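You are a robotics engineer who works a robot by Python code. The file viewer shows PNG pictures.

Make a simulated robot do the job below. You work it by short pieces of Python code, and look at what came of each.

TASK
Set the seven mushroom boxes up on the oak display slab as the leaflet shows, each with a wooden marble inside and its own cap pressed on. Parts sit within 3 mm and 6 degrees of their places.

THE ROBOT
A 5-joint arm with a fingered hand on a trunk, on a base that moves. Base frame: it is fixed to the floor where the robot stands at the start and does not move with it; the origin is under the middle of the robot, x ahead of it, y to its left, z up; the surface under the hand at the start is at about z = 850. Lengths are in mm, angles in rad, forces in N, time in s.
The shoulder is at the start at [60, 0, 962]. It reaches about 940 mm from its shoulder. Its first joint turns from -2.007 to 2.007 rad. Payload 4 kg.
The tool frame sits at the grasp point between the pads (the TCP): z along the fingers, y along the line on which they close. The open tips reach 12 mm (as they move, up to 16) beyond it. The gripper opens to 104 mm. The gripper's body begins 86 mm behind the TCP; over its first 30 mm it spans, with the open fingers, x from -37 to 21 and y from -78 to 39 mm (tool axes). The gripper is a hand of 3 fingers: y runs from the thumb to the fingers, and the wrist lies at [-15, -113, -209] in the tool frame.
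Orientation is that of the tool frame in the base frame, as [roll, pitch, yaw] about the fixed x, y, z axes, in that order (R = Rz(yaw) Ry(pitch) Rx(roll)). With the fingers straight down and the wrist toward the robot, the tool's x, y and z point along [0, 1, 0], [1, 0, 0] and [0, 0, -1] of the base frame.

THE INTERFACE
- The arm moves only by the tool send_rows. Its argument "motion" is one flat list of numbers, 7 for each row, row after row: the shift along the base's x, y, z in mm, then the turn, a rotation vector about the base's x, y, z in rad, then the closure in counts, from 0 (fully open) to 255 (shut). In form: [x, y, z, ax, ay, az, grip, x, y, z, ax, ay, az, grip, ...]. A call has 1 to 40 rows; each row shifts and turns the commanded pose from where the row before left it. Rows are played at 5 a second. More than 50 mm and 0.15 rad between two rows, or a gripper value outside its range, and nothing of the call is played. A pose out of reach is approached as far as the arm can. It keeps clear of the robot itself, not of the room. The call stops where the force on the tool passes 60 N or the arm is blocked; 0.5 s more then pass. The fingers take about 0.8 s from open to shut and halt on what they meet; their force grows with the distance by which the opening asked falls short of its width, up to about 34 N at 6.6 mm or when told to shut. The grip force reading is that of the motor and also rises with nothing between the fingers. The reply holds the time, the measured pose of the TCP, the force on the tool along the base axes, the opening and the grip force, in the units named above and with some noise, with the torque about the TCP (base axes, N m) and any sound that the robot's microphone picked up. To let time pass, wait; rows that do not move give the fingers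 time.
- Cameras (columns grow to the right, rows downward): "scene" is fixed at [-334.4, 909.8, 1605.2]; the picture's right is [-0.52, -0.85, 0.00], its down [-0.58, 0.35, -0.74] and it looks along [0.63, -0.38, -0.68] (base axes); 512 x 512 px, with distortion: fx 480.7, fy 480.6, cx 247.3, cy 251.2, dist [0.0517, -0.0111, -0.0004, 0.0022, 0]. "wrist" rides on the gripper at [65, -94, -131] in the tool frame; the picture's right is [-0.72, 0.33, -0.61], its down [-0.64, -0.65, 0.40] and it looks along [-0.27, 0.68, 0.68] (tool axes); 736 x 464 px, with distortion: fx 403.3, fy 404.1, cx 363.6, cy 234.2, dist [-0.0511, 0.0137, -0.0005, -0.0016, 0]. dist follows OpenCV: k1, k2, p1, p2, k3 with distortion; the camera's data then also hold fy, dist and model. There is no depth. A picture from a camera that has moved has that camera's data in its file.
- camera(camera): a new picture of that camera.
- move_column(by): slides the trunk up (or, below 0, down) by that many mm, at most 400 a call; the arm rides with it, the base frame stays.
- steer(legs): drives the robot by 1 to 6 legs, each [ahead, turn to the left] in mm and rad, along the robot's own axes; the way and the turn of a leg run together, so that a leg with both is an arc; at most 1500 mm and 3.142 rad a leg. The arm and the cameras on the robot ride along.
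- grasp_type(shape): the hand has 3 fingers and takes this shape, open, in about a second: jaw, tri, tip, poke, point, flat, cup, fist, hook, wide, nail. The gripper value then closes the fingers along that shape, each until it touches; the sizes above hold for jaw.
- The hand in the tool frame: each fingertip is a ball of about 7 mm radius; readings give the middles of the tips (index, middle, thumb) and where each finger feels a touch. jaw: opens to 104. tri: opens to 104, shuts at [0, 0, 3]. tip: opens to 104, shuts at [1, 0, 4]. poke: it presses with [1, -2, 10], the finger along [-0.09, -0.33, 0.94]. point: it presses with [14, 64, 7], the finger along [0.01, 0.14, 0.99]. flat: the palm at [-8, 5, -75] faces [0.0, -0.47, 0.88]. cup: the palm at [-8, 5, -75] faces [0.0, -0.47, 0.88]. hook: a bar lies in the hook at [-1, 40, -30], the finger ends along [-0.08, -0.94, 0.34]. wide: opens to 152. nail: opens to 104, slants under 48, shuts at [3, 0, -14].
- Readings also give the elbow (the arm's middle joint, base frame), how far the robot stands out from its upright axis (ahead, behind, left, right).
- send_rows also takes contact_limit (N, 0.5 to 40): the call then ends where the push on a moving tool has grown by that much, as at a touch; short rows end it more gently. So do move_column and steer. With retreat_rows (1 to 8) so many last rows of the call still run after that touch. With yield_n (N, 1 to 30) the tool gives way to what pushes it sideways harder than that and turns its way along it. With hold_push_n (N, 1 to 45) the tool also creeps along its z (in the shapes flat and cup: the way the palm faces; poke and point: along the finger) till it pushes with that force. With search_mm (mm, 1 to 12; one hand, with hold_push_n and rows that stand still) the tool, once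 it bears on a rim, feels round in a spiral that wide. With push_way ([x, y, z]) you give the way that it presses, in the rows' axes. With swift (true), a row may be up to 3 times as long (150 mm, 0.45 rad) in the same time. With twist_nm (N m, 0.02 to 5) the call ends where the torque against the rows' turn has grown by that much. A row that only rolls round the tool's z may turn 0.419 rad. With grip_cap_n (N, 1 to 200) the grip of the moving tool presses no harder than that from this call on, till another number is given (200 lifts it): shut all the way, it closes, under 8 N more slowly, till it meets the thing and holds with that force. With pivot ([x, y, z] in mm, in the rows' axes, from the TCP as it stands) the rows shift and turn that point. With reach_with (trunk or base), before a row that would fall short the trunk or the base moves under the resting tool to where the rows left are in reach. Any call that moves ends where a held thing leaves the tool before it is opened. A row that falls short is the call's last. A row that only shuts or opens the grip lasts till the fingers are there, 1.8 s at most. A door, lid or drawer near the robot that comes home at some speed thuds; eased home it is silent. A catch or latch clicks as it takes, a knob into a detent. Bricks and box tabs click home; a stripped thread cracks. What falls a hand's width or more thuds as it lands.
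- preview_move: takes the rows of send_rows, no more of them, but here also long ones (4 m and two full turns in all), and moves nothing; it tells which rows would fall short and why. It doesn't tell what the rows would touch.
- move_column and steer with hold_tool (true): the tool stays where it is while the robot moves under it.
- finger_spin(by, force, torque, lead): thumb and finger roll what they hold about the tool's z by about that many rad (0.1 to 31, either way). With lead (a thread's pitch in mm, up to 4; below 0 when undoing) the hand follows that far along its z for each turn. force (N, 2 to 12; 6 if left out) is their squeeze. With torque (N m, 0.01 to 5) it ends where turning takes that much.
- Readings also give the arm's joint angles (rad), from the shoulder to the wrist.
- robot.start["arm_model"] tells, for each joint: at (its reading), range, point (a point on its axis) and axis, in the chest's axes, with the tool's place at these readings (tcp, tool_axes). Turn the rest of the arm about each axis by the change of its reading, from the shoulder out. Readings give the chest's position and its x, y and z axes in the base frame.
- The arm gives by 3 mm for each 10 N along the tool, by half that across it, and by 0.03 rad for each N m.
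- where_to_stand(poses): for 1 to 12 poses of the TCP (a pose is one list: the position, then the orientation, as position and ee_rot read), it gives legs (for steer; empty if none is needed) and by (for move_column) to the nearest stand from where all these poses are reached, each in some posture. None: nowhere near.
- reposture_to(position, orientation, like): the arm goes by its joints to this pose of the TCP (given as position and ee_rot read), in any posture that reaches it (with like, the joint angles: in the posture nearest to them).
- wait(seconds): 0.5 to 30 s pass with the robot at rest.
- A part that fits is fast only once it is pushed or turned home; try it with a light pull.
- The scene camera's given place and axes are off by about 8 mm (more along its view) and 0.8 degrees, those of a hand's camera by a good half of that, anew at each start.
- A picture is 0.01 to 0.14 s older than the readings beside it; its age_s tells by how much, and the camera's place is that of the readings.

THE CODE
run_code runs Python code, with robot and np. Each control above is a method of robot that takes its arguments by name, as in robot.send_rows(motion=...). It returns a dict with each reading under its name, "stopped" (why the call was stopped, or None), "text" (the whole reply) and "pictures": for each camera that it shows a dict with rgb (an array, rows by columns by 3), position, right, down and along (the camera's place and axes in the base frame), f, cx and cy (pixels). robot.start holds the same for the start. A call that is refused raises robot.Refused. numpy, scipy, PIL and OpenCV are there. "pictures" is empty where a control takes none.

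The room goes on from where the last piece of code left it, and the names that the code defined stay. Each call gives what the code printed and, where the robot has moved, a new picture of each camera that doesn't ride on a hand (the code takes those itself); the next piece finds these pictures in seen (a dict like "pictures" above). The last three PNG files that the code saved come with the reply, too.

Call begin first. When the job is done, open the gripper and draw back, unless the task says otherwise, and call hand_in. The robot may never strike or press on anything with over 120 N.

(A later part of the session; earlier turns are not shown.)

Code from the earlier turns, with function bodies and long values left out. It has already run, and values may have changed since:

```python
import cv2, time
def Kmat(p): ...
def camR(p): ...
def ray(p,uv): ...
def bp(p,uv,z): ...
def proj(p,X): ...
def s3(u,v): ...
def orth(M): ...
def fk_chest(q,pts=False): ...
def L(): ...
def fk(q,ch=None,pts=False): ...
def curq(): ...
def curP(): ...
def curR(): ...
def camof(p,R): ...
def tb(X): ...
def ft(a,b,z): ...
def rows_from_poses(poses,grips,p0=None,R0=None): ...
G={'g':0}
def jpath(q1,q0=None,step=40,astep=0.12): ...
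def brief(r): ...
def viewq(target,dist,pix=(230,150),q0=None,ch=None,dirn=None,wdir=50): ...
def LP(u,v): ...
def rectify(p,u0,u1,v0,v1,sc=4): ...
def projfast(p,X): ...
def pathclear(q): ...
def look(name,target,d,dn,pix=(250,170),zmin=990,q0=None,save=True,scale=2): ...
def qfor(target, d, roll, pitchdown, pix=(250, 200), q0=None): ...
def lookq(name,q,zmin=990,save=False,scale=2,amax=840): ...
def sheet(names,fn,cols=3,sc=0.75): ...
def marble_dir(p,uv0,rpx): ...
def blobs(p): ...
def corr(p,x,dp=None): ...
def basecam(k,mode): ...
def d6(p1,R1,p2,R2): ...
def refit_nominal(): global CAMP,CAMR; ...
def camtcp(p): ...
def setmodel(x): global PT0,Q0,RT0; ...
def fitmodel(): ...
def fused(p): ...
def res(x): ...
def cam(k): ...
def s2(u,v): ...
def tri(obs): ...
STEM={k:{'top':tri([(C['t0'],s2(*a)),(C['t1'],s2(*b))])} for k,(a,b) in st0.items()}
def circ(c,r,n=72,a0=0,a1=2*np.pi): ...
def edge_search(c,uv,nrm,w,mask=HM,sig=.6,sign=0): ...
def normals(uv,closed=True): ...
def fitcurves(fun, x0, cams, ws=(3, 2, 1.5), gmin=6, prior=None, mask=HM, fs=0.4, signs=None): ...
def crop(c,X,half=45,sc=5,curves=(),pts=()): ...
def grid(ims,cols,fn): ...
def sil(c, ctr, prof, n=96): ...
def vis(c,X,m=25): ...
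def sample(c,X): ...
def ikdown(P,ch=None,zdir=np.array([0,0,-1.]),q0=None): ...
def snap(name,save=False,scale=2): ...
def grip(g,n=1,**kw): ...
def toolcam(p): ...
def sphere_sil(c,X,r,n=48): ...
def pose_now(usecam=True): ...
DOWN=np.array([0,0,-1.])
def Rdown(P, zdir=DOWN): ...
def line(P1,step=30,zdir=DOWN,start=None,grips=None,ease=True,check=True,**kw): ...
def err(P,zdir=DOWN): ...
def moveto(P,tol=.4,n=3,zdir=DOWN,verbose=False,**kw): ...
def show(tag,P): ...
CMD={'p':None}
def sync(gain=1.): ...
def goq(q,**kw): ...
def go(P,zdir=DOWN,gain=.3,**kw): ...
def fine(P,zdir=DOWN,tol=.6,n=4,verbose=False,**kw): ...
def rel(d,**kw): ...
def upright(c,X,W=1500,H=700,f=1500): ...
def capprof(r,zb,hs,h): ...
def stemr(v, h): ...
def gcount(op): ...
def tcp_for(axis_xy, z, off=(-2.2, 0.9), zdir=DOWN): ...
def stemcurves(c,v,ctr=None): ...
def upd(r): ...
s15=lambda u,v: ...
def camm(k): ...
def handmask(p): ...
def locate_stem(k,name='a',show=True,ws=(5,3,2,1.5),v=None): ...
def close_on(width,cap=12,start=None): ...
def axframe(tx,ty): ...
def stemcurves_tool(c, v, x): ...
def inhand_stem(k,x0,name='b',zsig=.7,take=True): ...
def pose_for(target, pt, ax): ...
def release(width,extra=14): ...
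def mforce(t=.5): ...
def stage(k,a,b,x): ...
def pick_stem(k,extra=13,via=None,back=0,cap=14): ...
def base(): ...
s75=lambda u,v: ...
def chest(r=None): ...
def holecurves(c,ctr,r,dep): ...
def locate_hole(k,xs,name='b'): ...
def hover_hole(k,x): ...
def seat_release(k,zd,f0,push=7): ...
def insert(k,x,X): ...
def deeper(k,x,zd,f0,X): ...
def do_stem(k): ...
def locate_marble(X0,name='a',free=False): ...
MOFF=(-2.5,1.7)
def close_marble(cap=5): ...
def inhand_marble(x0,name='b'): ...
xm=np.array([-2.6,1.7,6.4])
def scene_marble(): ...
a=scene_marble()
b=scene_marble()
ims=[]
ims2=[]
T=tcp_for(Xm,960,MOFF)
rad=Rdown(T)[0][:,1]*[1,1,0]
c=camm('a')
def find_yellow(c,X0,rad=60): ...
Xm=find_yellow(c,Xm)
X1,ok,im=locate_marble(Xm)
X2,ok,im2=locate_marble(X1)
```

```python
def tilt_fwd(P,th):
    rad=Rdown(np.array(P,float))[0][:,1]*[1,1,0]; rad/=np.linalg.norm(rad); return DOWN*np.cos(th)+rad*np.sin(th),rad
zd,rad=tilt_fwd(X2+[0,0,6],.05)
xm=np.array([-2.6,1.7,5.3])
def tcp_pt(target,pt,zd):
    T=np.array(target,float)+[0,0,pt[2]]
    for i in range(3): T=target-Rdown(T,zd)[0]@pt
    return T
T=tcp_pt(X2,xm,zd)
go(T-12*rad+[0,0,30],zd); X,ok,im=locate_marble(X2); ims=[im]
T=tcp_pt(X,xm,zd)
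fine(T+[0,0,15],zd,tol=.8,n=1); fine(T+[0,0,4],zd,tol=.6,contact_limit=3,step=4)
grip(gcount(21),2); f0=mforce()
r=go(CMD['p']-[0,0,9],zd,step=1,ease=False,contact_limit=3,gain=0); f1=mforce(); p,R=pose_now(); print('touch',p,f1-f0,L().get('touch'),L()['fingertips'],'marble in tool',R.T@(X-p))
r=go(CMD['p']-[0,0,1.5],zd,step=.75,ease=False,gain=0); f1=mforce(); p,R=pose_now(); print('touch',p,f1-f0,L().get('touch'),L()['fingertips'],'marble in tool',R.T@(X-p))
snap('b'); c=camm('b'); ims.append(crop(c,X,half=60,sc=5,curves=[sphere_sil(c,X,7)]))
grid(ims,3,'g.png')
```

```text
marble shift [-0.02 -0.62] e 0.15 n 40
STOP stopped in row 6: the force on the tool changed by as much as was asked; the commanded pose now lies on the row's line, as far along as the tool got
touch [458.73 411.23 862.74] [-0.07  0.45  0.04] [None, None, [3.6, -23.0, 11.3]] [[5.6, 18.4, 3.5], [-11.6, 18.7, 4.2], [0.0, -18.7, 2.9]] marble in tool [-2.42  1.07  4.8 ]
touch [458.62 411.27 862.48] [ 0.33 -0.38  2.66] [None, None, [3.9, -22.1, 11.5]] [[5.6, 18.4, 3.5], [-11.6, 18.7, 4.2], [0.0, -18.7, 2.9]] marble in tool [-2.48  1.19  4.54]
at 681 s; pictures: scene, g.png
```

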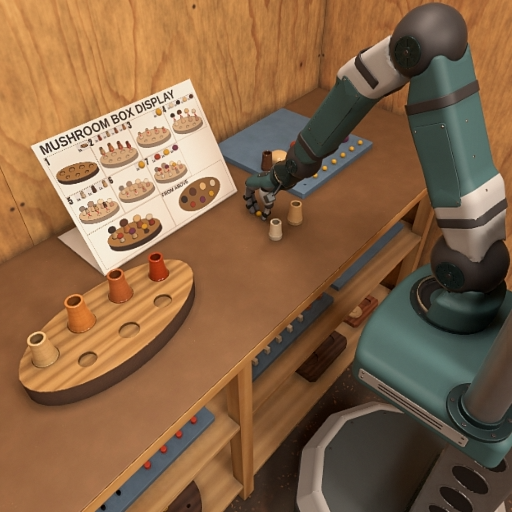

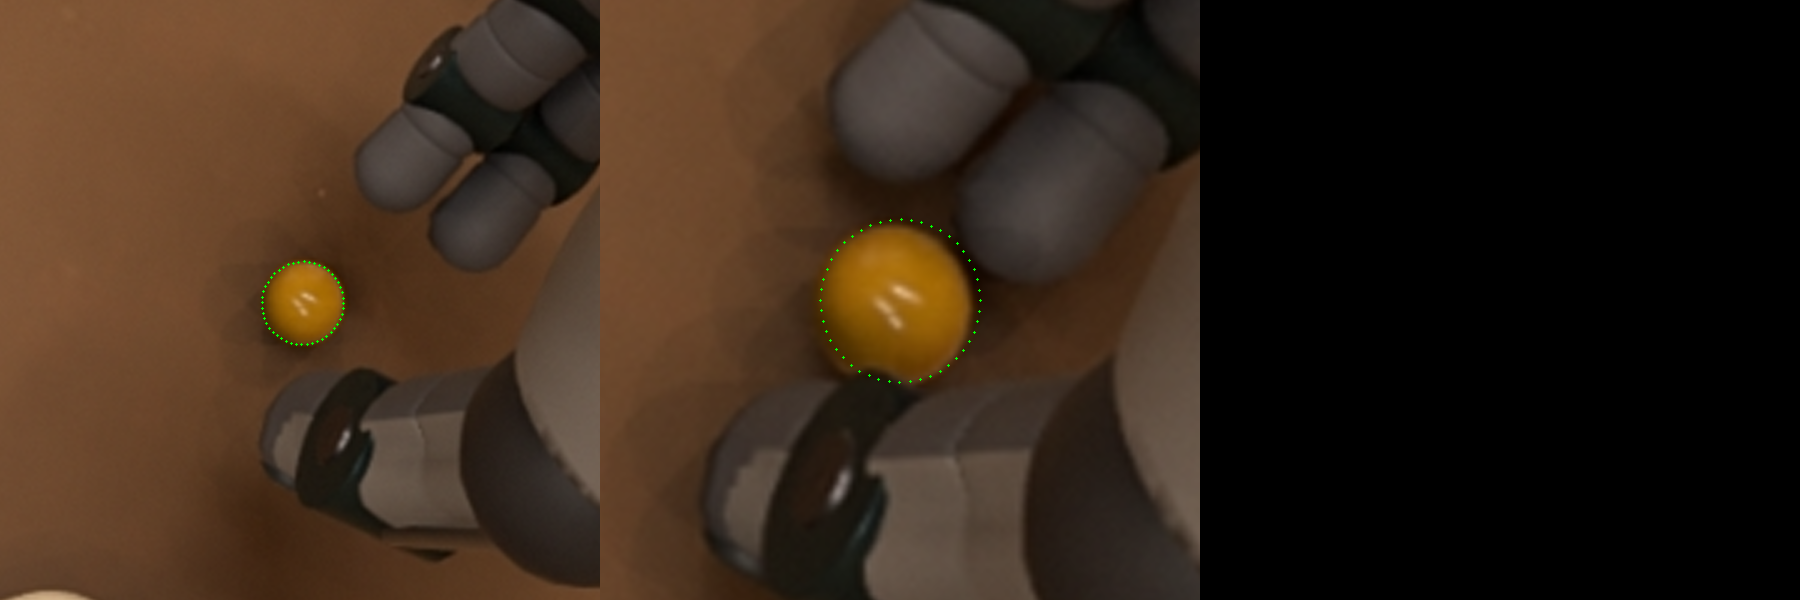

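```python
def mstate(tag=''):
    t=L().get('touch'); tp=np.array(L()['fingertips'])
    sl=[None if (not t or t[i] is None) else round(np.degrees(np.arcsin((t[i][2]-tp[i][2])/np.linalg.norm(np.array(t[i])-tp[i])))) for i in range(3)]
    return sl
go(CMD['p']+[0,0,1.0],zd,gain=0)
r=close_marble(cap=2.5); xm=np.array([-2.6,1.7,5.3])
n,im=inhand_marble(xm); ims=[im]; print(mstate())
go(CMD['p']+[0,0,3.5],zd,step=2,gain=0)
for i in range(5):
    upd(robot.wait(seconds=2)); n,im=inhand_marble(xm); print(mstate(),L()['fingertips']); ims.append(im)
grid(ims,3,'g.png')
```

```text
closed: open 6.0 gf 2.1 F [-0.2, -0.2, 1.2] tips [[6.4, 9.3, 3.7], [-11.3, 9.5, 4.4], [0.2, -10.1, 2.6]] [[0.7, 6.2, 5.1], [-8.2, 7.4, 5.1], [-1.3, -8.3, 6.5]] None
marble px 100 centroid-exp [ 1.36 -7.16] open 6.0 gf 2.1 [[0.7, 6.2, 5.1], [-8.2, 7.4, 5.1], [-1.3, -8.3, 6.5]]
[12, 11, 59]
marble px 109 centroid-exp [ 1.38 -7.41] open 6.1 gf 2.3 [[1.7, 5.8, 4.8], [-8.7, 7.0, 5.0], [-1.0, -5.1, 4.0]]
[11, 9, 15] [[6.4, 9.3, 3.7], [-11.3, 9.5, 4.4], [0.2, -10.1, 2.6]]
marble px 74 centroid-exp [ 1.12 -7.86] open 6.4 gf 2.3 [[0.9, 7.6, 4.7], [-9.0, 6.8, 4.6], [-1.2, -5.0, 4.5]]
[10, 32, 16] [[6.4, 9.3, 3.7], [-11.0, 9.7, 2.4], [0.9, -8.2, 3.4]]
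marble px 75 centroid-exp [ 0.56 -7.78] open 6.4 gf 2.6 [[0.7, 5.9, 5.1], [-8.8, 6.3, 4.0], [-2.0, -5.0, 3.5]]
[12, 22, 1] [[6.4, 9.3, 3.7], [-11.0, 9.7, 2.4], [0.9, -8.2, 3.4]]
marble px 73 centroid-exp [ 1.52 -7.86] open 6.4 gf 2.8 [[0.9, 6.6, 5.1], [-8.8, 7.0, 4.3], [-1.6, -5.2, 4.0]]
[13, 29, 9] [[6.4, 9.3, 3.7], [-11.0, 9.7, 2.4], [0.9, -8.2, 3.4]]
marble px 71 centroid-exp [ 2.53 -7.89] open 6.4 gf 2.3 [[1.2, 6.2, 5.2], [-8.6, 6.9, 3.8], [-1.8, -5.3, 3.6]]
[14, 21, 3] [[6.4, 9.3, 3.7], [-11.0, 9.7, 2.4], [0.9, -8.2, 3.4]]
at 697 s; pictures: scene, g.png
```

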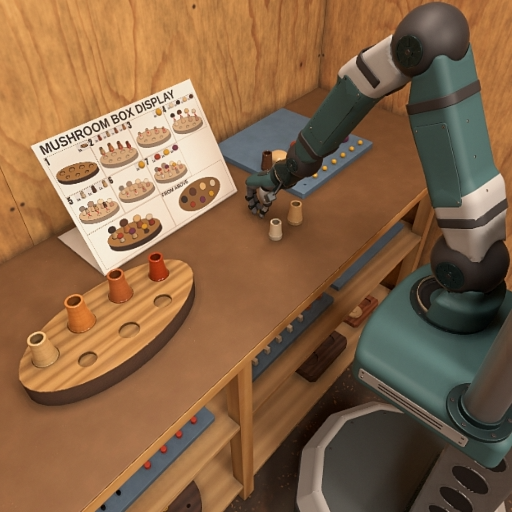

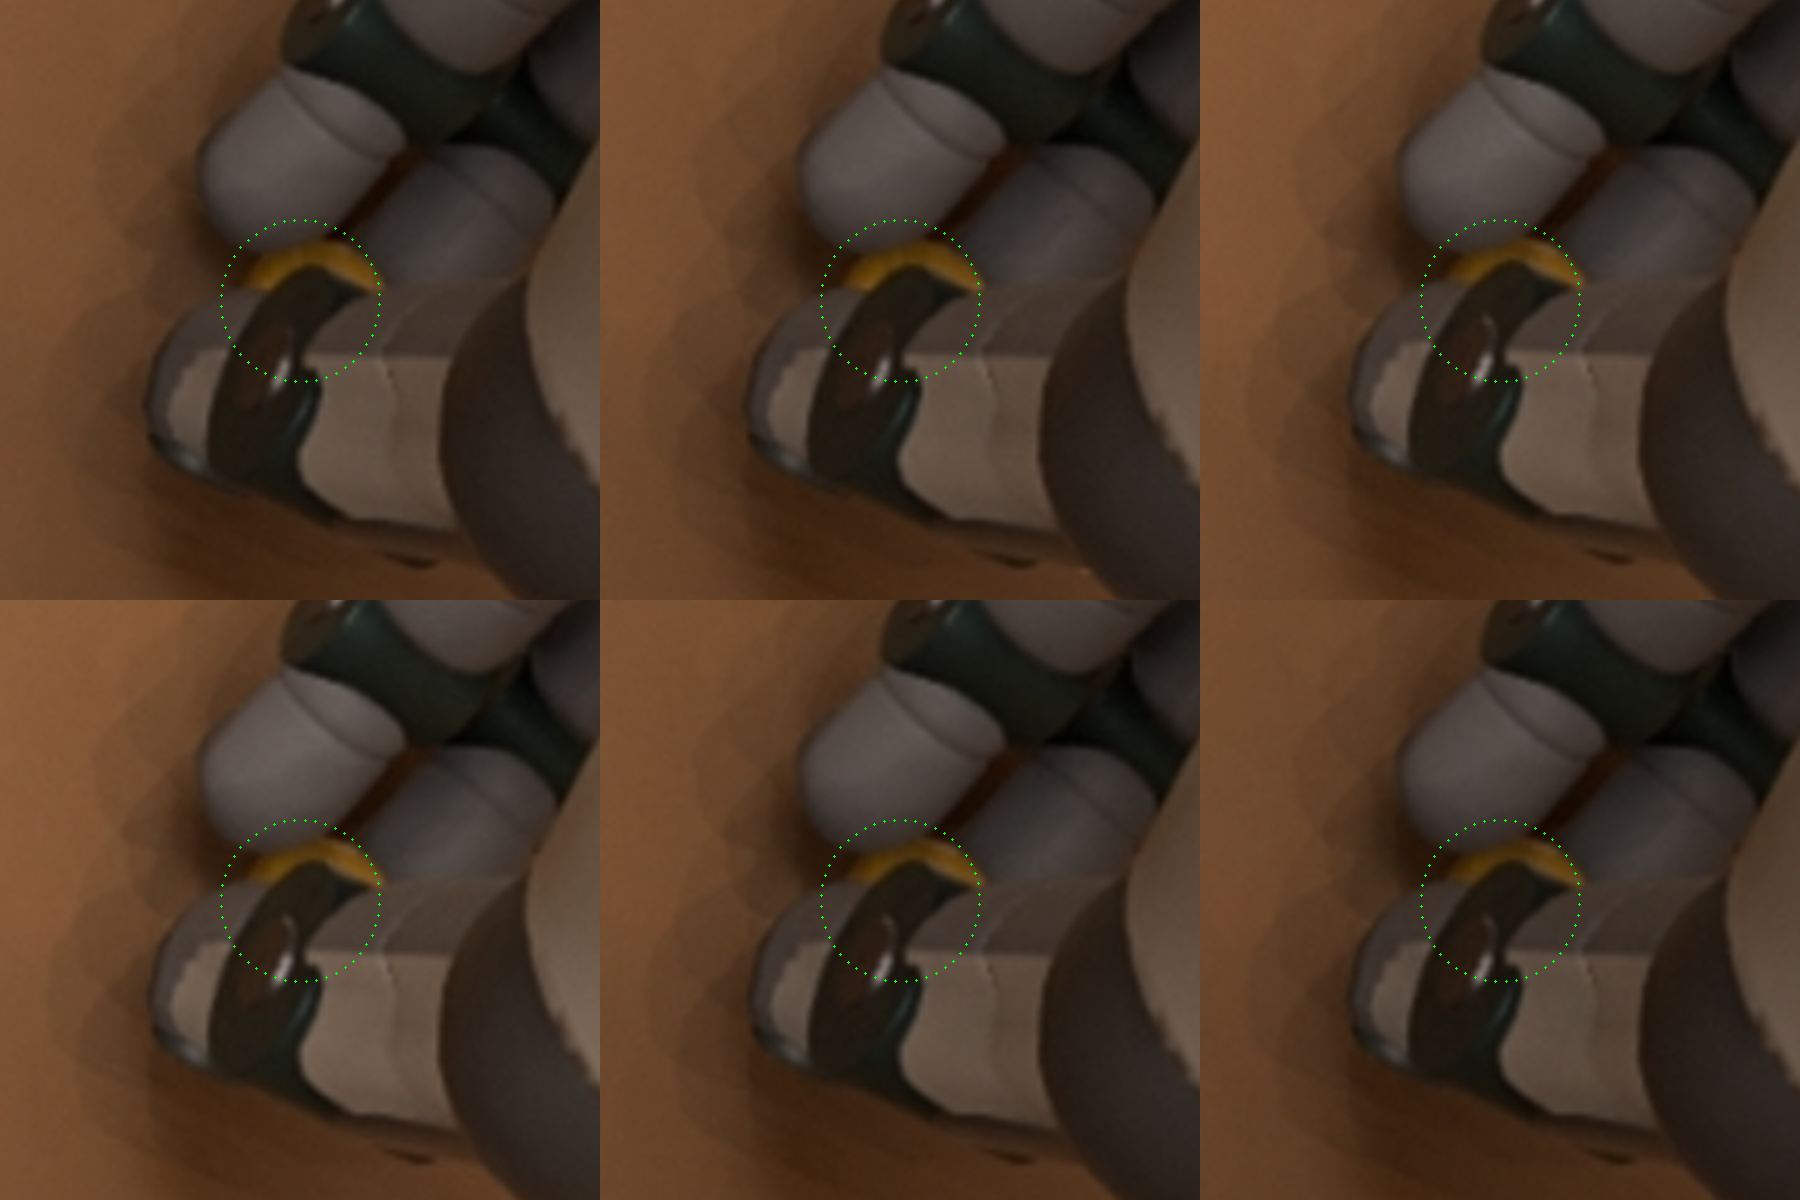

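```python
go(CMD['p']+[0,0,3],zd,gain=0)
ims=[]
for i in range(4):
    r=upd(robot.send_rows(motion=[0,0,4,0,0,0,255, 0,0,4,0,0,0,255, 0,0,-4,0,0,0,255, 0,0,-4,0,0,0,255]*3))
    n,im=inhand_marble(xm); ims.append(im); print(L()['fingertips'],r['stopped'])
    if r['stopped']: break
grid(ims,2,'g.png')
```

```text
marble px 72 centroid-exp [ 1.61 -7.86] open 6.4 gf 2.6 [[0.9, 5.9, 4.6], [-8.4, 7.2, 3.8], [-2.1, -3.4, 4.6]]
[[6.4, 9.3, 3.7], [-11.0, 9.7, 2.4], [0.9, -8.2, 3.4]] None
marble px 67 centroid-exp [ 1.18 -7.91] open 6.4 gf 2.8 [[0.7, 5.9, 5.0], [-9.2, 7.2, 4.3], [-2.1, -5.1, 3.2]]
[[6.4, 9.3, 3.7], [-11.0, 9.7, 2.4], [0.9, -8.2, 3.4]] None
marble px 68 centroid-exp [ 0.97 -7.98] open 6.4 gf 2.7 [[0.8, 6.2, 4.7], [-9.4, 7.1, 4.0], [-2.2, -3.3, 4.1]]
[[6.4, 9.3, 3.7], [-11.0, 9.7, 2.4], [0.9, -8.2, 3.4]] None
marble px 26 centroid-exp [-2.81 -6.82] open 4.5 gf 2.4 [[1.4, 6.0, 4.8], [-9.4, 7.2, 5.3], [-1.7, -5.4, 5.0]]
[[6.4, 9.3, 3.7], [-11.0, 9.7, 2.4], [0.3, -9.7, 3.4]] None
at 709 s; pictures: scene, g.png
```

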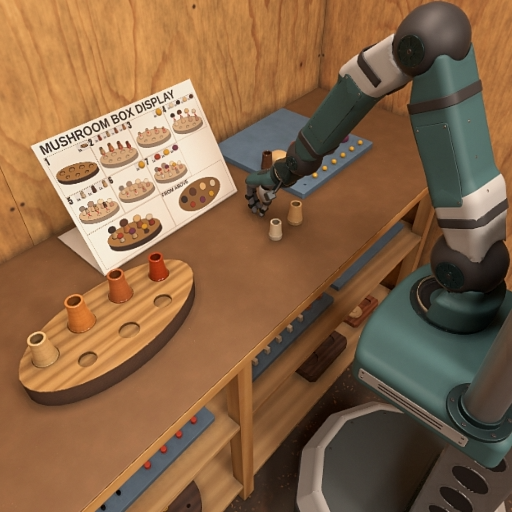

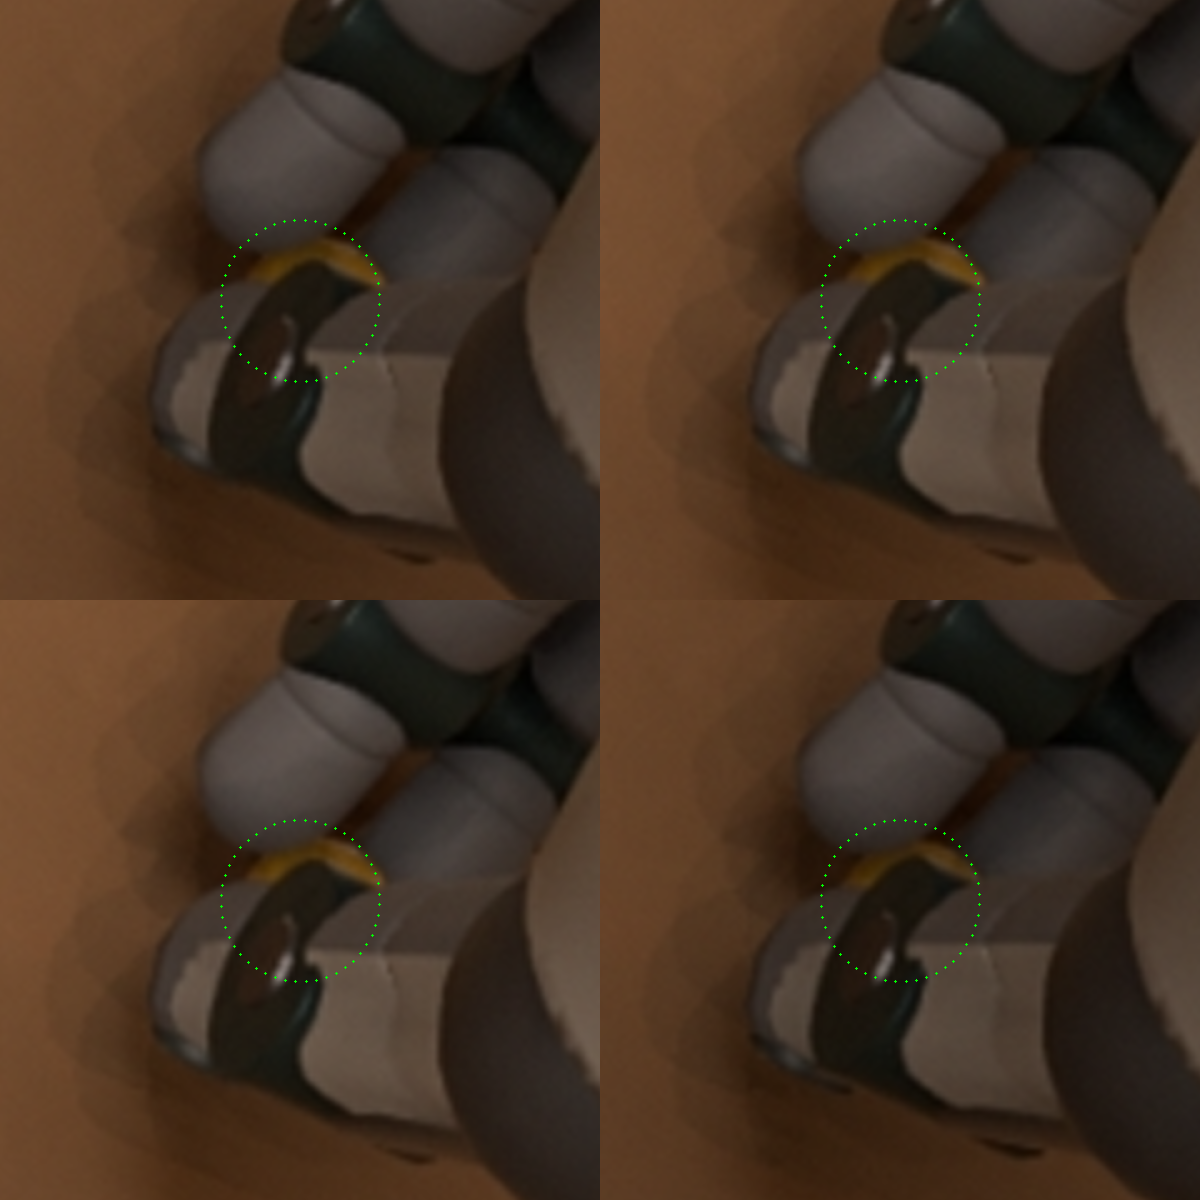

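```python
f0=mforce()
r=go(np.r_[CMD['p'][:2],861.5],zd,step=1.5,ease=False,contact_limit=4,gain=0); f1=mforce(); print(pose_now()[0],f1-f0)
n,im=inhand_marble(xm); ims=[im]; print(L()['fingertips'])
r=upd(robot.send_rows(motion=sum([[0,0,0,0,0,0,float(g)] for g in (240,228,220,212,204,196,196)],[]))); G['g']=196
upd(robot.wait(seconds=1)); n,im=inhand_marble(xm); ims.append(im); print(L()['fingertips'])
grid(ims,2,'g.png')
```

```text
[459.44 411.02 862.15] [-0.72  0.21  3.39]
marble px 38 centroid-exp [ 2.01 -8.03] open 4.5 gf 2.2 [[1.4, 5.9, 5.6], [-9.0, 7.3, 3.2], [1.3, -9.2, 8.2]]
[[6.4, 9.3, 3.7], [-11.0, 9.7, 2.4], [0.3, -9.7, 3.4]]
marble px 786 centroid-exp [2.61 0.71] open 23.4 gf 0.1 [None, None, [3.1, -23.1, 13.1]]
[[5.8, 18.2, 4.2], [-10.9, 18.9, 3.9], [0.3, -21.5, 3.5]]
at 715 s; pictures: scene, g.png
```

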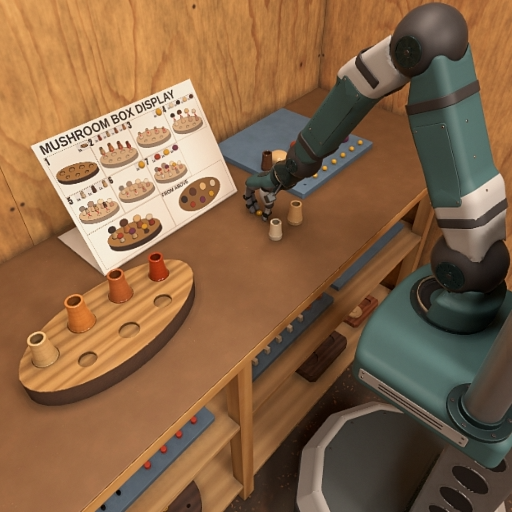

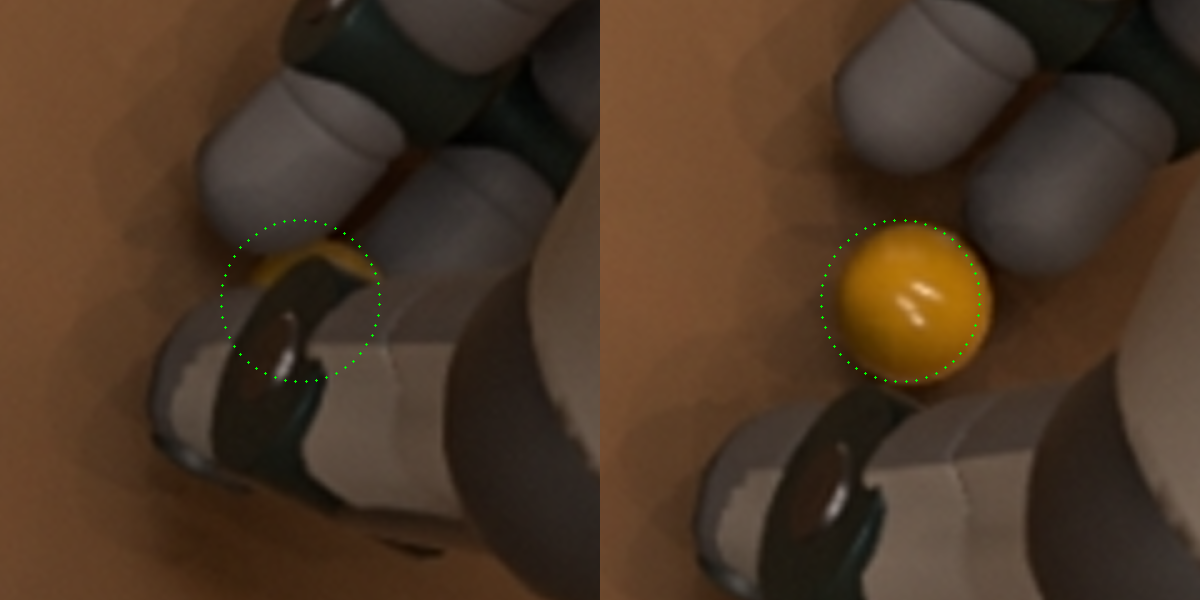

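```python
zd,rad=tilt_fwd(CMD['p'],.025)
go(CMD['p']+[0,0,3],zd,gain=0)
X,ok,im=locate_marble(np.r_[X[:2],857.2]); xm=np.array([-3.2,1.5,5.3])
fine(tcp_pt(X,xm,zd)+[0,0,2.5],zd,tol=.5,n=2); f0=mforce()
r=go(CMD['p']-[0,0,6],zd,step=.8,ease=False,contact_limit=2,gain=0); f1=mforce(); p,R=pose_now(); print('touch',p,f1-f0,L().get('touch'),'marble in tool',R.T@(X-p))
ims=[]
for g in (220,226,231,236):
    gs=list(np.linspace(196,g,4)[1:])+[g,g]
    r=upd(robot.send_rows(motion=sum([[0,0,0,0,0,0,float(a)] for a in gs],[]),grip_cap_n=6)); G['g']=g
    upd(robot.wait(seconds=1)); print('g',g,L()['fingertips'],L()['mean force']); n,im=inhand_marble(xm); ims.append(im)
    r=upd(robot.send_rows(motion=sum([[0,0,0,0,0,0,float(a)] for a in np.linspace(g,196,4)[1:]],[]))); G['g']=196
grid(ims,2,'g.png')
```

```text
marble shift [ 1.04 -1.87] e 0.09 n 30
STOP stopped in row 6: the force on the tool changed by as much as was asked; the commanded pose now lies on the row's line, as far along as the tool got
touch [460.01 410.65 862.47] [ 0.03 -0.19  0.09] [None, None, [3.4, -23.4, 12.0]] marble in tool [-3.67  0.73  5.29]
g 220 [[5.6, 13.7, 4.3], [-10.9, 13.8, 3.5], [0.1, -16.1, 3.7]] [0.28, 0.07, 0.88]
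marble px 569 centroid-exp [ 1.84 -1.9 ] open 14.9 gf 0.1 [None, None, [3.0, -19.5, 12.2]]
g 226 [[5.9, 13.4, 4.2], [-11.4, 12.6, 3.8], [0.4, -13.8, 3.3]] [-0.08, -0.1, 0.52]
marble px 424 centroid-exp [ 1.19 -3.95] open 11.3 gf 0.1 [None, None, [4.1, -16.5, 11.6]]
g 231 [[6.3, 9.5, 3.7], [-11.0, 12.4, 2.7], [1.3, -10.2, 1.5]] [-0.03, 0.16, -0.05]
marble px 120 centroid-exp [ 5.36 -8.2 ] open 9.3 gf 3.0 [[1.2, 5.8, 3.5], [-7.9, 7.5, 3.8], [-1.7, -4.0, 4.4]]
g 236 [[5.8, 7.2, 1.9], [-11.3, 12.2, 4.9], [1.8, -9.7, 2.5]] [0.03, 0.07, 0.26]
marble px 90 centroid-exp [ 8.22 -7.3 ] open 10.5 gf 5.6 [[1.1, 5.7, 4.6], [-9.0, 7.3, 3.7], [-2.1, -4.0, 3.9]]
at 741 s; pictures: scene, g.png
```

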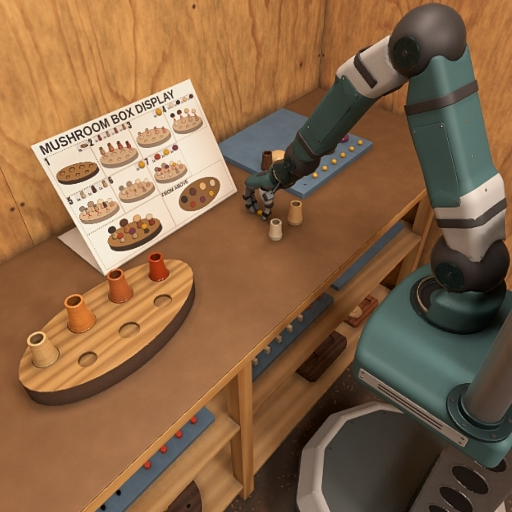

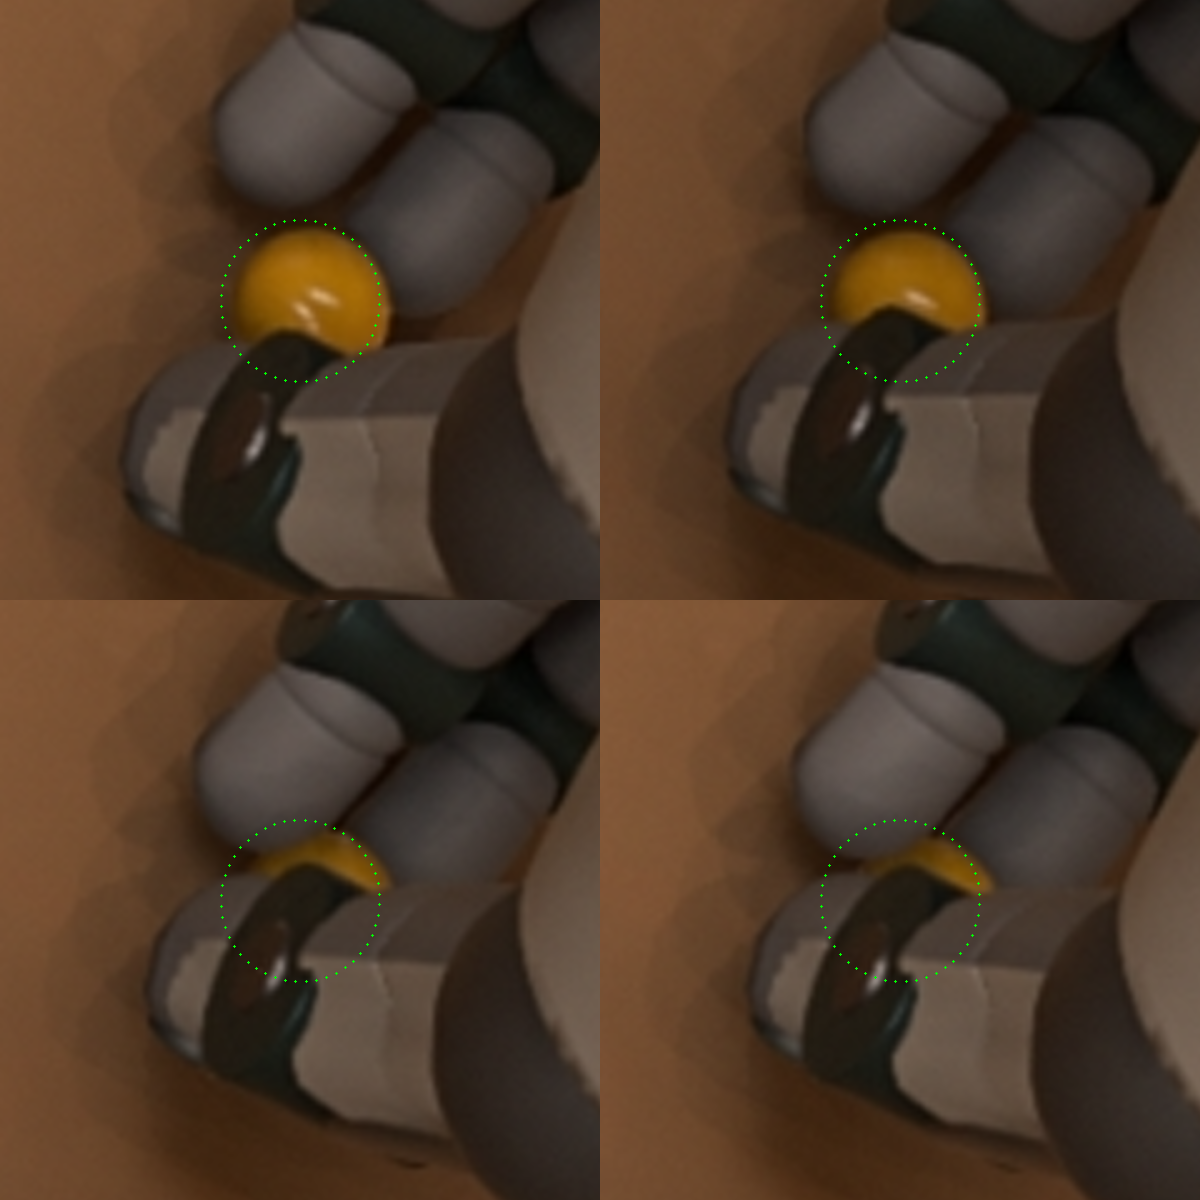

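```python
def geom(n=3):
    Ts=[]
    for i in range(n):
        upd(robot.wait(seconds=.5)); t=L().get('touch')
        if t and all(a is not None for a in t): Ts.append(t)
    if not Ts: print('  no 3 touches',L().get('touch'),L()['opening'],L()['grip_force']); return
    t=np.mean(Ts,0); Aa=2*(t[1:,:2]-t[0,:2]); b=(t[1:,:2]**2).sum(1)-(t[0,:2]**2).sum(); c=np.linalg.solve(Aa,b)
    an=np.degrees(np.arctan2(*(t[:,:2]-c).T[::-1]))
    print('  t %.0f centre'%L()['t'],c,'r %.1f'%np.linalg.norm(t[0,:2]-c),'gaps',np.array([an[1]-an[0],360+an[2]-an[1],an[0]-an[2]]).round(),'z',t[:,2],'open',L()['opening'],'gf',L()['grip_force'])
    return c
def close_to(g,cap=3):
    gs=list(np.linspace(G['g'],g,5)[1:])+[g,g]
    r=upd(robot.send_rows(motion=sum([[0,0,0,0,0,0,float(a)] for a in gs],[]),grip_cap_n=cap)); G['g']=g; return r
def open_to(g=196):
    r=upd(robot.send_rows(motion=sum([[0,0,0,0,0,0,float(a)] for a in np.linspace(min(G['g'],235),g,5)[1:]],[]))); G['g']=g; return r
go(CMD['p']+[0,0,3],zd,gain=0)
X,ok,im=locate_marble(np.r_[X[:2],857.2]); xm=np.array([-0.5,1.0,5.3])
fine(tcp_pt(X,xm,zd)+[0,0,2.5],zd,tol=.5,n=2); f0=mforce()
r=go(CMD['p']-[0,0,6],zd,step=.8,ease=False,contact_limit=2,gain=0); f1=mforce(); p,R=pose_now(); print('touch',p,f1-f0,L().get('touch'),'marble in tool',R.T@(X-p))
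n,im=inhand_marble(xm); ims=[im]
close_to(232); geom(); n,im=inhand_marble(xm); ims.append(im)
go(CMD['p']+[0,0,3],zd,gain=0)
for i in range(4):
    upd(robot.wait(seconds=5)); geom(); n,im=inhand_marble(xm); ims.append(im)
grid(ims,3,'g.png')
```

```text
marble shift [ 0.34 -2.07] e 0.2 n 27
STOP stopped in row 6: the force on the tool changed by as much as was asked; the commanded pose now lies on the row's line, as far along as the tool got
touch [460.34 406.42 862.89] [ 0.37 -0.36  2.33] [None, None, [3.4, -23.7, 13.1]] marble in tool [-1.53  1.09  5.72]
marble px 811 centroid-exp [2.23 0.05] open 22.7 gf 0.0 [None, None, [3.4, -23.7, 13.1]]
  t 752 centre [-4.59  2.3 ] r 7.0 gaps [ 72. 175. 112.] z [4.5  5.2  4.05] open 11.0 gf 3.0
marble px 269 centroid-exp [ 8.64 -5.47] open 11.0 gf 3.0 [[0.6, 7.3, 3.9], [-7.4, 9.3, 5.5], [-2.2, -4.0, 4.3]]
  t 759 centre [-4.5  2.6] r 7.1 gaps [ 90. 165. 105.] z [3.7  4.7  3.75] open 8.0 gf 1.3
marble px 197 centroid-exp [ 7.32 -5.8 ] open 8.0 gf 1.3 [None, [-7.9, 7.9, 5.5], [-2.2, -4.5, 4.9]]
  no 3 touches [None, [-7.9, 8.4, 4.8], [-2.4, -4.8, 5.5]] 7.3 0.5
marble px 198 centroid-exp [ 5.77 -4.94] open 7.3 gf 0.5 [None, [-7.9, 8.4, 4.8], [-2.4, -4.8, 5.5]]
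  no 3 touches [None, [-8.3, 8.1, 4.8], [-1.7, -3.9, 5.2]] 7.3 1.1
marble px 193 centroid-exp [ 5.96 -5.04] open 7.3 gf 1.1 [None, [-8.3, 8.1, 4.8], [-1.7, -3.9, 5.2]]
  no 3 touches [None, [-7.6, 8.4, 4.8], [-1.8, -3.7, 5.5]] 7.3 0.2
marble px 194 centroid-exp [ 6.   -4.97] open 7.3 gf 0.2 [None, [-7.6, 8.4, 4.8], [-1.8, -3.7, 5.5]]
at 778 s; pictures: scene, g.png
```

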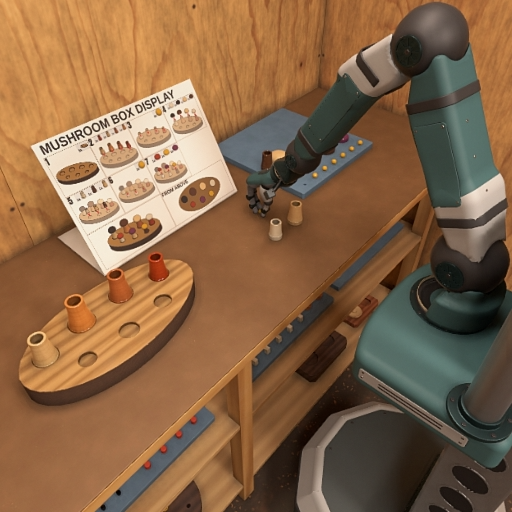

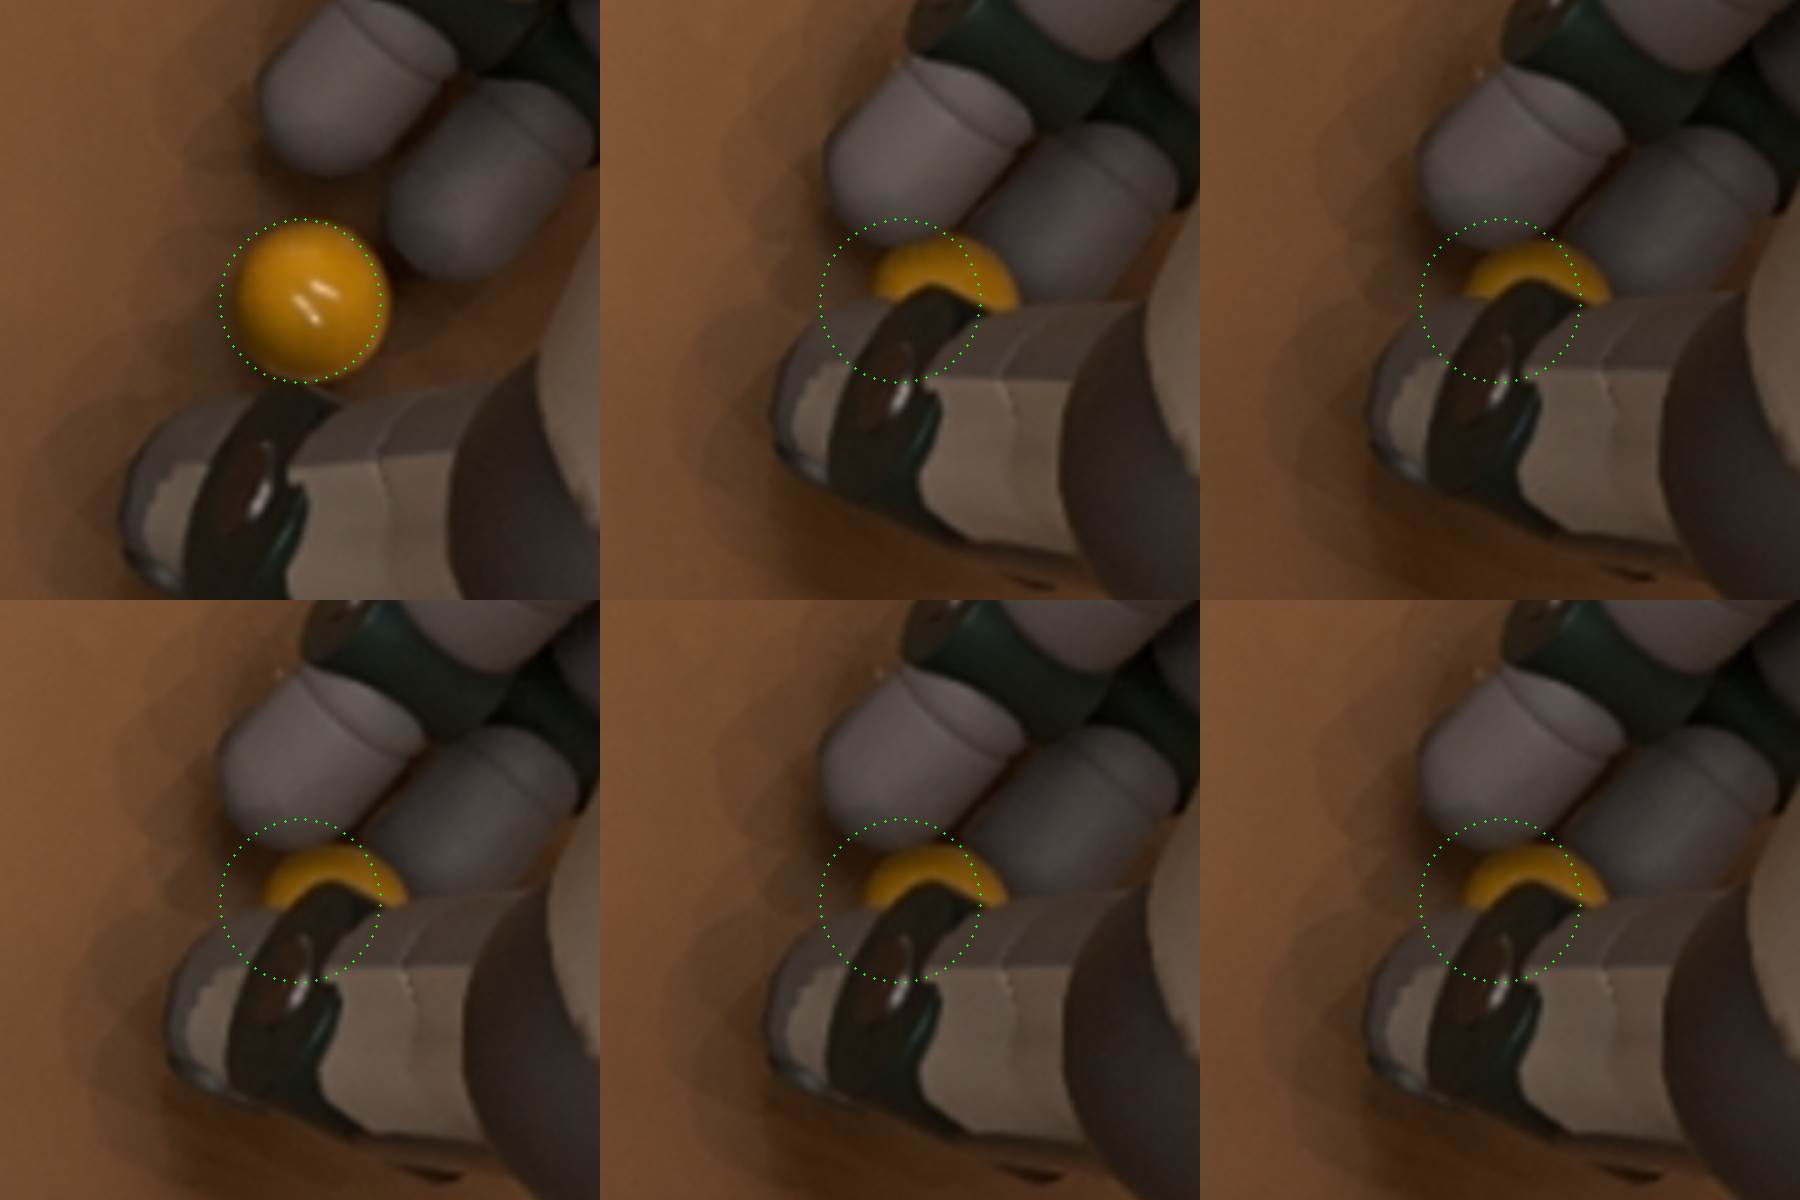

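```python
def shake(nrep=4):
    ims=[]; g=float(G['g'])
    for i in range(nrep):
        r=upd(robot.send_rows(motion=[0,0,4,0,0,0,g, 0,8,4,0,0,-.0,g, 0,-8,-4,0,0,0,g, 0,0,-4,0,0,0,g]*5))
        n,im=inhand_marble(xm); ims.append(im); print('   ',L()['t'],L()['fingertips'],r['stopped'])
        if r['stopped'] or n<10: break
    return ims
go(CMD['p']+[0,0,1.5],zd,gain=0)
grid(shake(6),3,'g.png')
```

```text
marble px 194 centroid-exp [ 5.38 -4.96] open 7.3 gf 0.7 [None, [-8.1, 7.8, 4.9], [-2.1, -4.3, 5.2]]
    783.1 [[6.2, 9.6, 4.0], [-10.8, 13.8, 4.4], [0.0, -10.6, 3.3]] None
marble px 193 centroid-exp [ 5.14 -5.06] open 7.3 gf 0.8 [None, [-8.8, 8.2, 4.5], [-2.0, -3.2, 4.8]]
    787.5 [[6.2, 9.6, 4.0], [-10.8, 13.8, 4.4], [0.0, -10.6, 3.3]] None
marble px 190 centroid-exp [ 5.18 -5.1 ] open 7.3 gf 0.2 [None, [-8.1, 8.1, 4.9], [-2.0, -3.8, 5.0]]
    791.9 [[6.2, 9.6, 4.0], [-10.8, 13.8, 4.4], [0.0, -10.6, 3.3]] None
marble px 184 centroid-exp [ 4.84 -5.03] open 7.3 gf 0.5 [None, [-7.6, 8.1, 5.1], [-2.4, -4.0, 4.9]]
    796.3 [[6.2, 9.6, 4.0], [-10.8, 13.8, 4.4], [0.0, -10.6, 3.3]] None
marble px 188 centroid-exp [ 4.9  -5.13] open 7.3 gf 0.4 [None, [-8.0, 7.4, 4.4], [-2.3, -3.8, 5.6]]
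    800.7 [[6.2, 9.6, 4.0], [-11.0, 12.4, 4.3], [0.0, -10.6, 3.3]] None
marble px 192 centroid-exp [ 5.   -5.07] open 7.2 gf 1.3 [None, [-7.5, 8.7, 5.0], [-2.3, -4.2, 5.0]]
    805.0 [[6.2, 9.6, 4.0], [-11.0, 12.4, 4.3], [0.0, -10.6, 3.3]] None
at 805 s; pictures: scene, g.png
```

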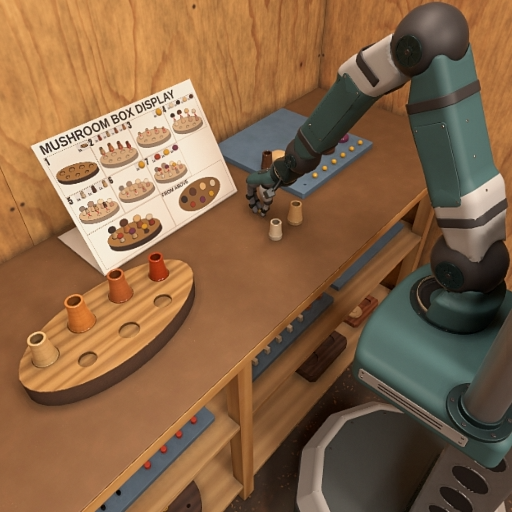

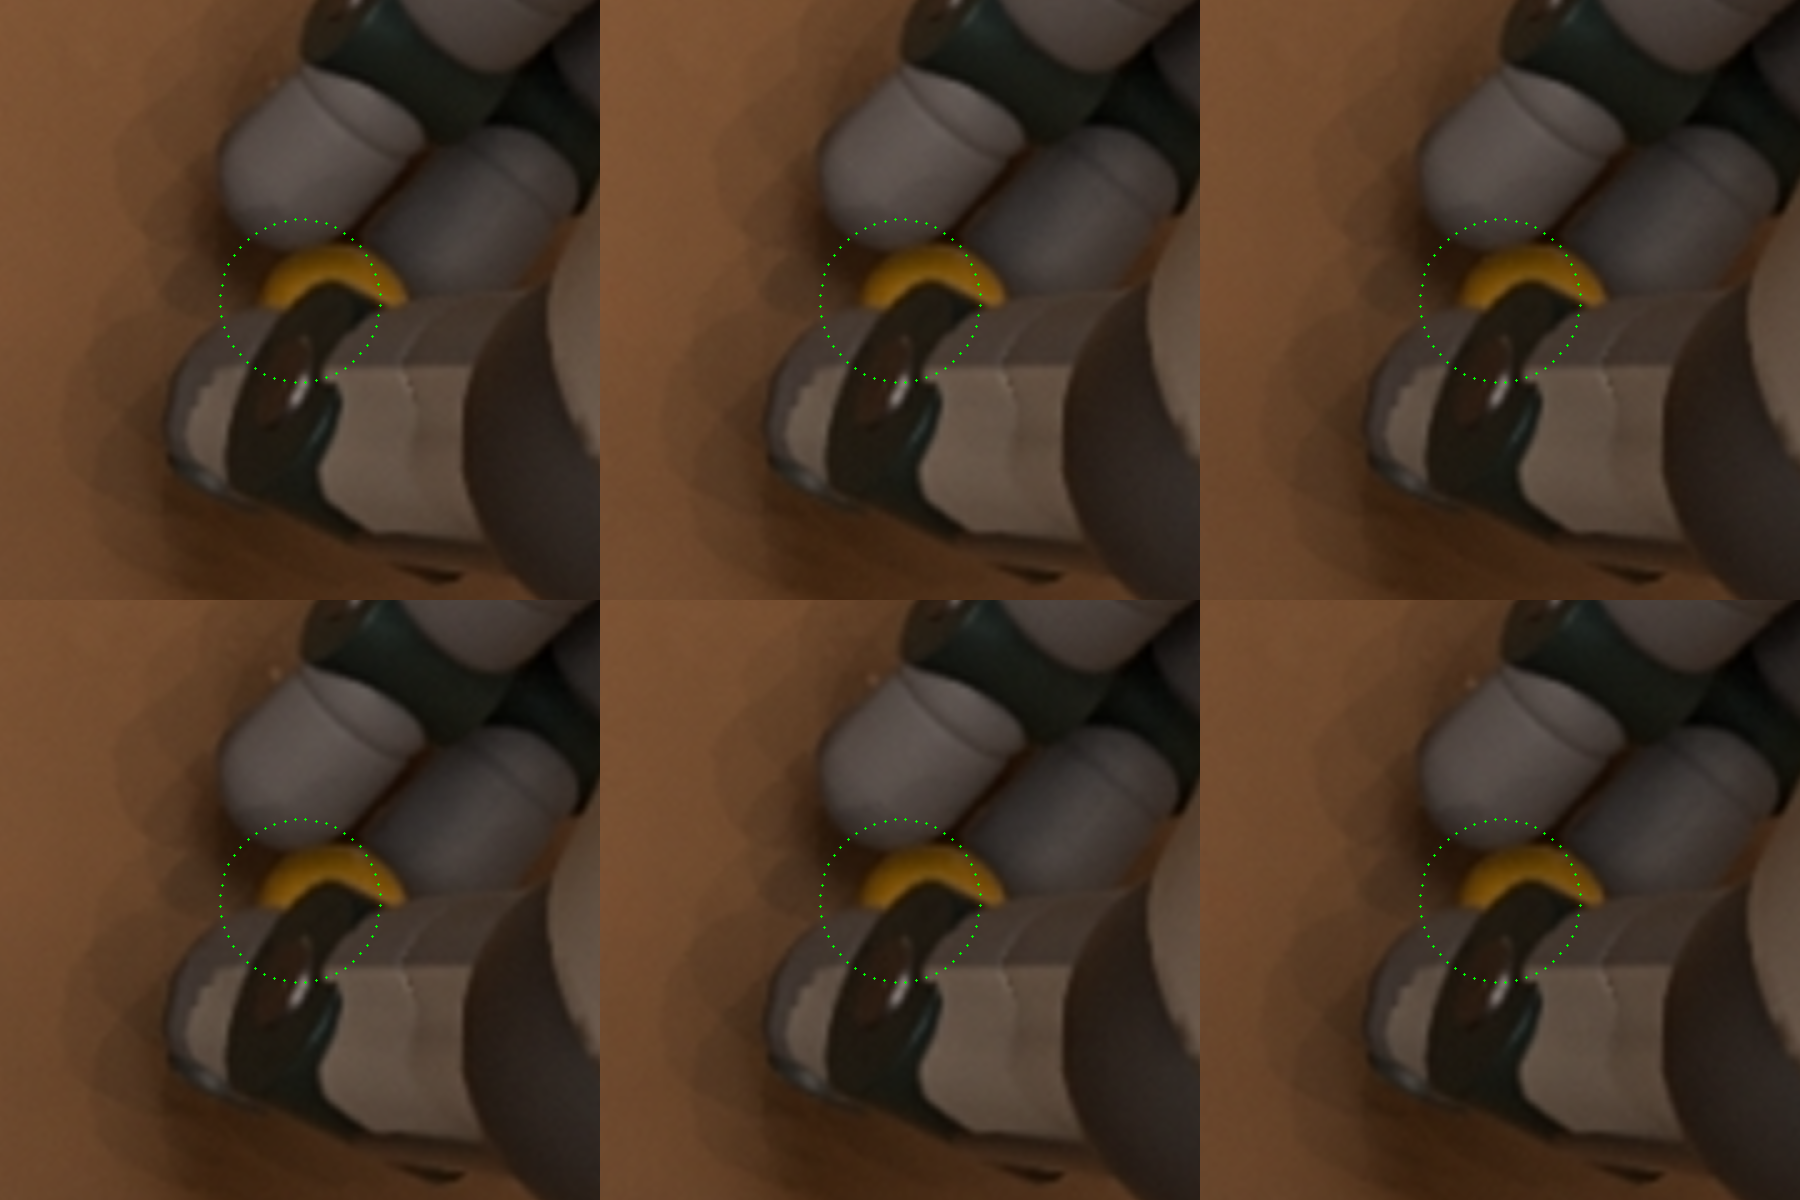

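```python
XM=np.array([-4.2,2.0,6.0])
def held():
    return L().get('touch') is not None and sum(a is not None for a in L()['touch'])>=2
def deliver(k):
    v=STEM[k]; ims=[]
    r=go(np.r_[CMD['p'][:2],995],step=25)
    if r['stopped']: return ims,False
    T=tcp_pt(v['top']+[0,0,7.8],XM,DOWN); rad=Rdown(T)[0][:,1]*[1,1,0]
    if tb(CMD['p'])[1]<150:
        r=go(ft(550,300,995),step=35,gain=0)
        if r['stopped']: return ims,False
    r=go(np.r_[(T-6*rad)[:2],995],step=35)
    if r['stopped']: return ims,False
    r=go(T-6*rad+[0,0,22])
    if r['stopped']: return ims,False
    X,ok,im=locate_stem(k,ws=(4,2.5,1.5)); ims.append(im)
    if not ok: return ims,False
    X=(X+v['top'])/2; T=tcp_pt(X+[0,0,7.8],XM,DOWN)
    r=go(T+[0,0,6],gain=.5); r=fine(T,tol=1.0,n=1,contact_limit=2); p,R=pose_now(); print('marble - rim centre',p+R@XM-X,L().get('touch'))
    snap('b'); ims.append(crop(cam('b'),X,half=100,sc=3,curves=stemcurves(cam('b'),v,X)[:2]))
    r=open_to(205); upd(robot.wait(seconds=1))
    snap('b'); ims.append(crop(cam('b'),X,half=100,sc=3))
    go(np.r_[CMD['p'][:2],1000]); return ims,True
ims,ok=deliver('tanA'); grid(ims,3,'g.png')
```

```text
locate tanA shift [1.51 0.05] e 0.15 n 74
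marble - rim centre [ 0.01 -0.2   7.68] [None, [-7.4, 8.2, 5.1], [-1.8, -3.8, 4.9]]
at 819 s; pictures: scene, g.png
```

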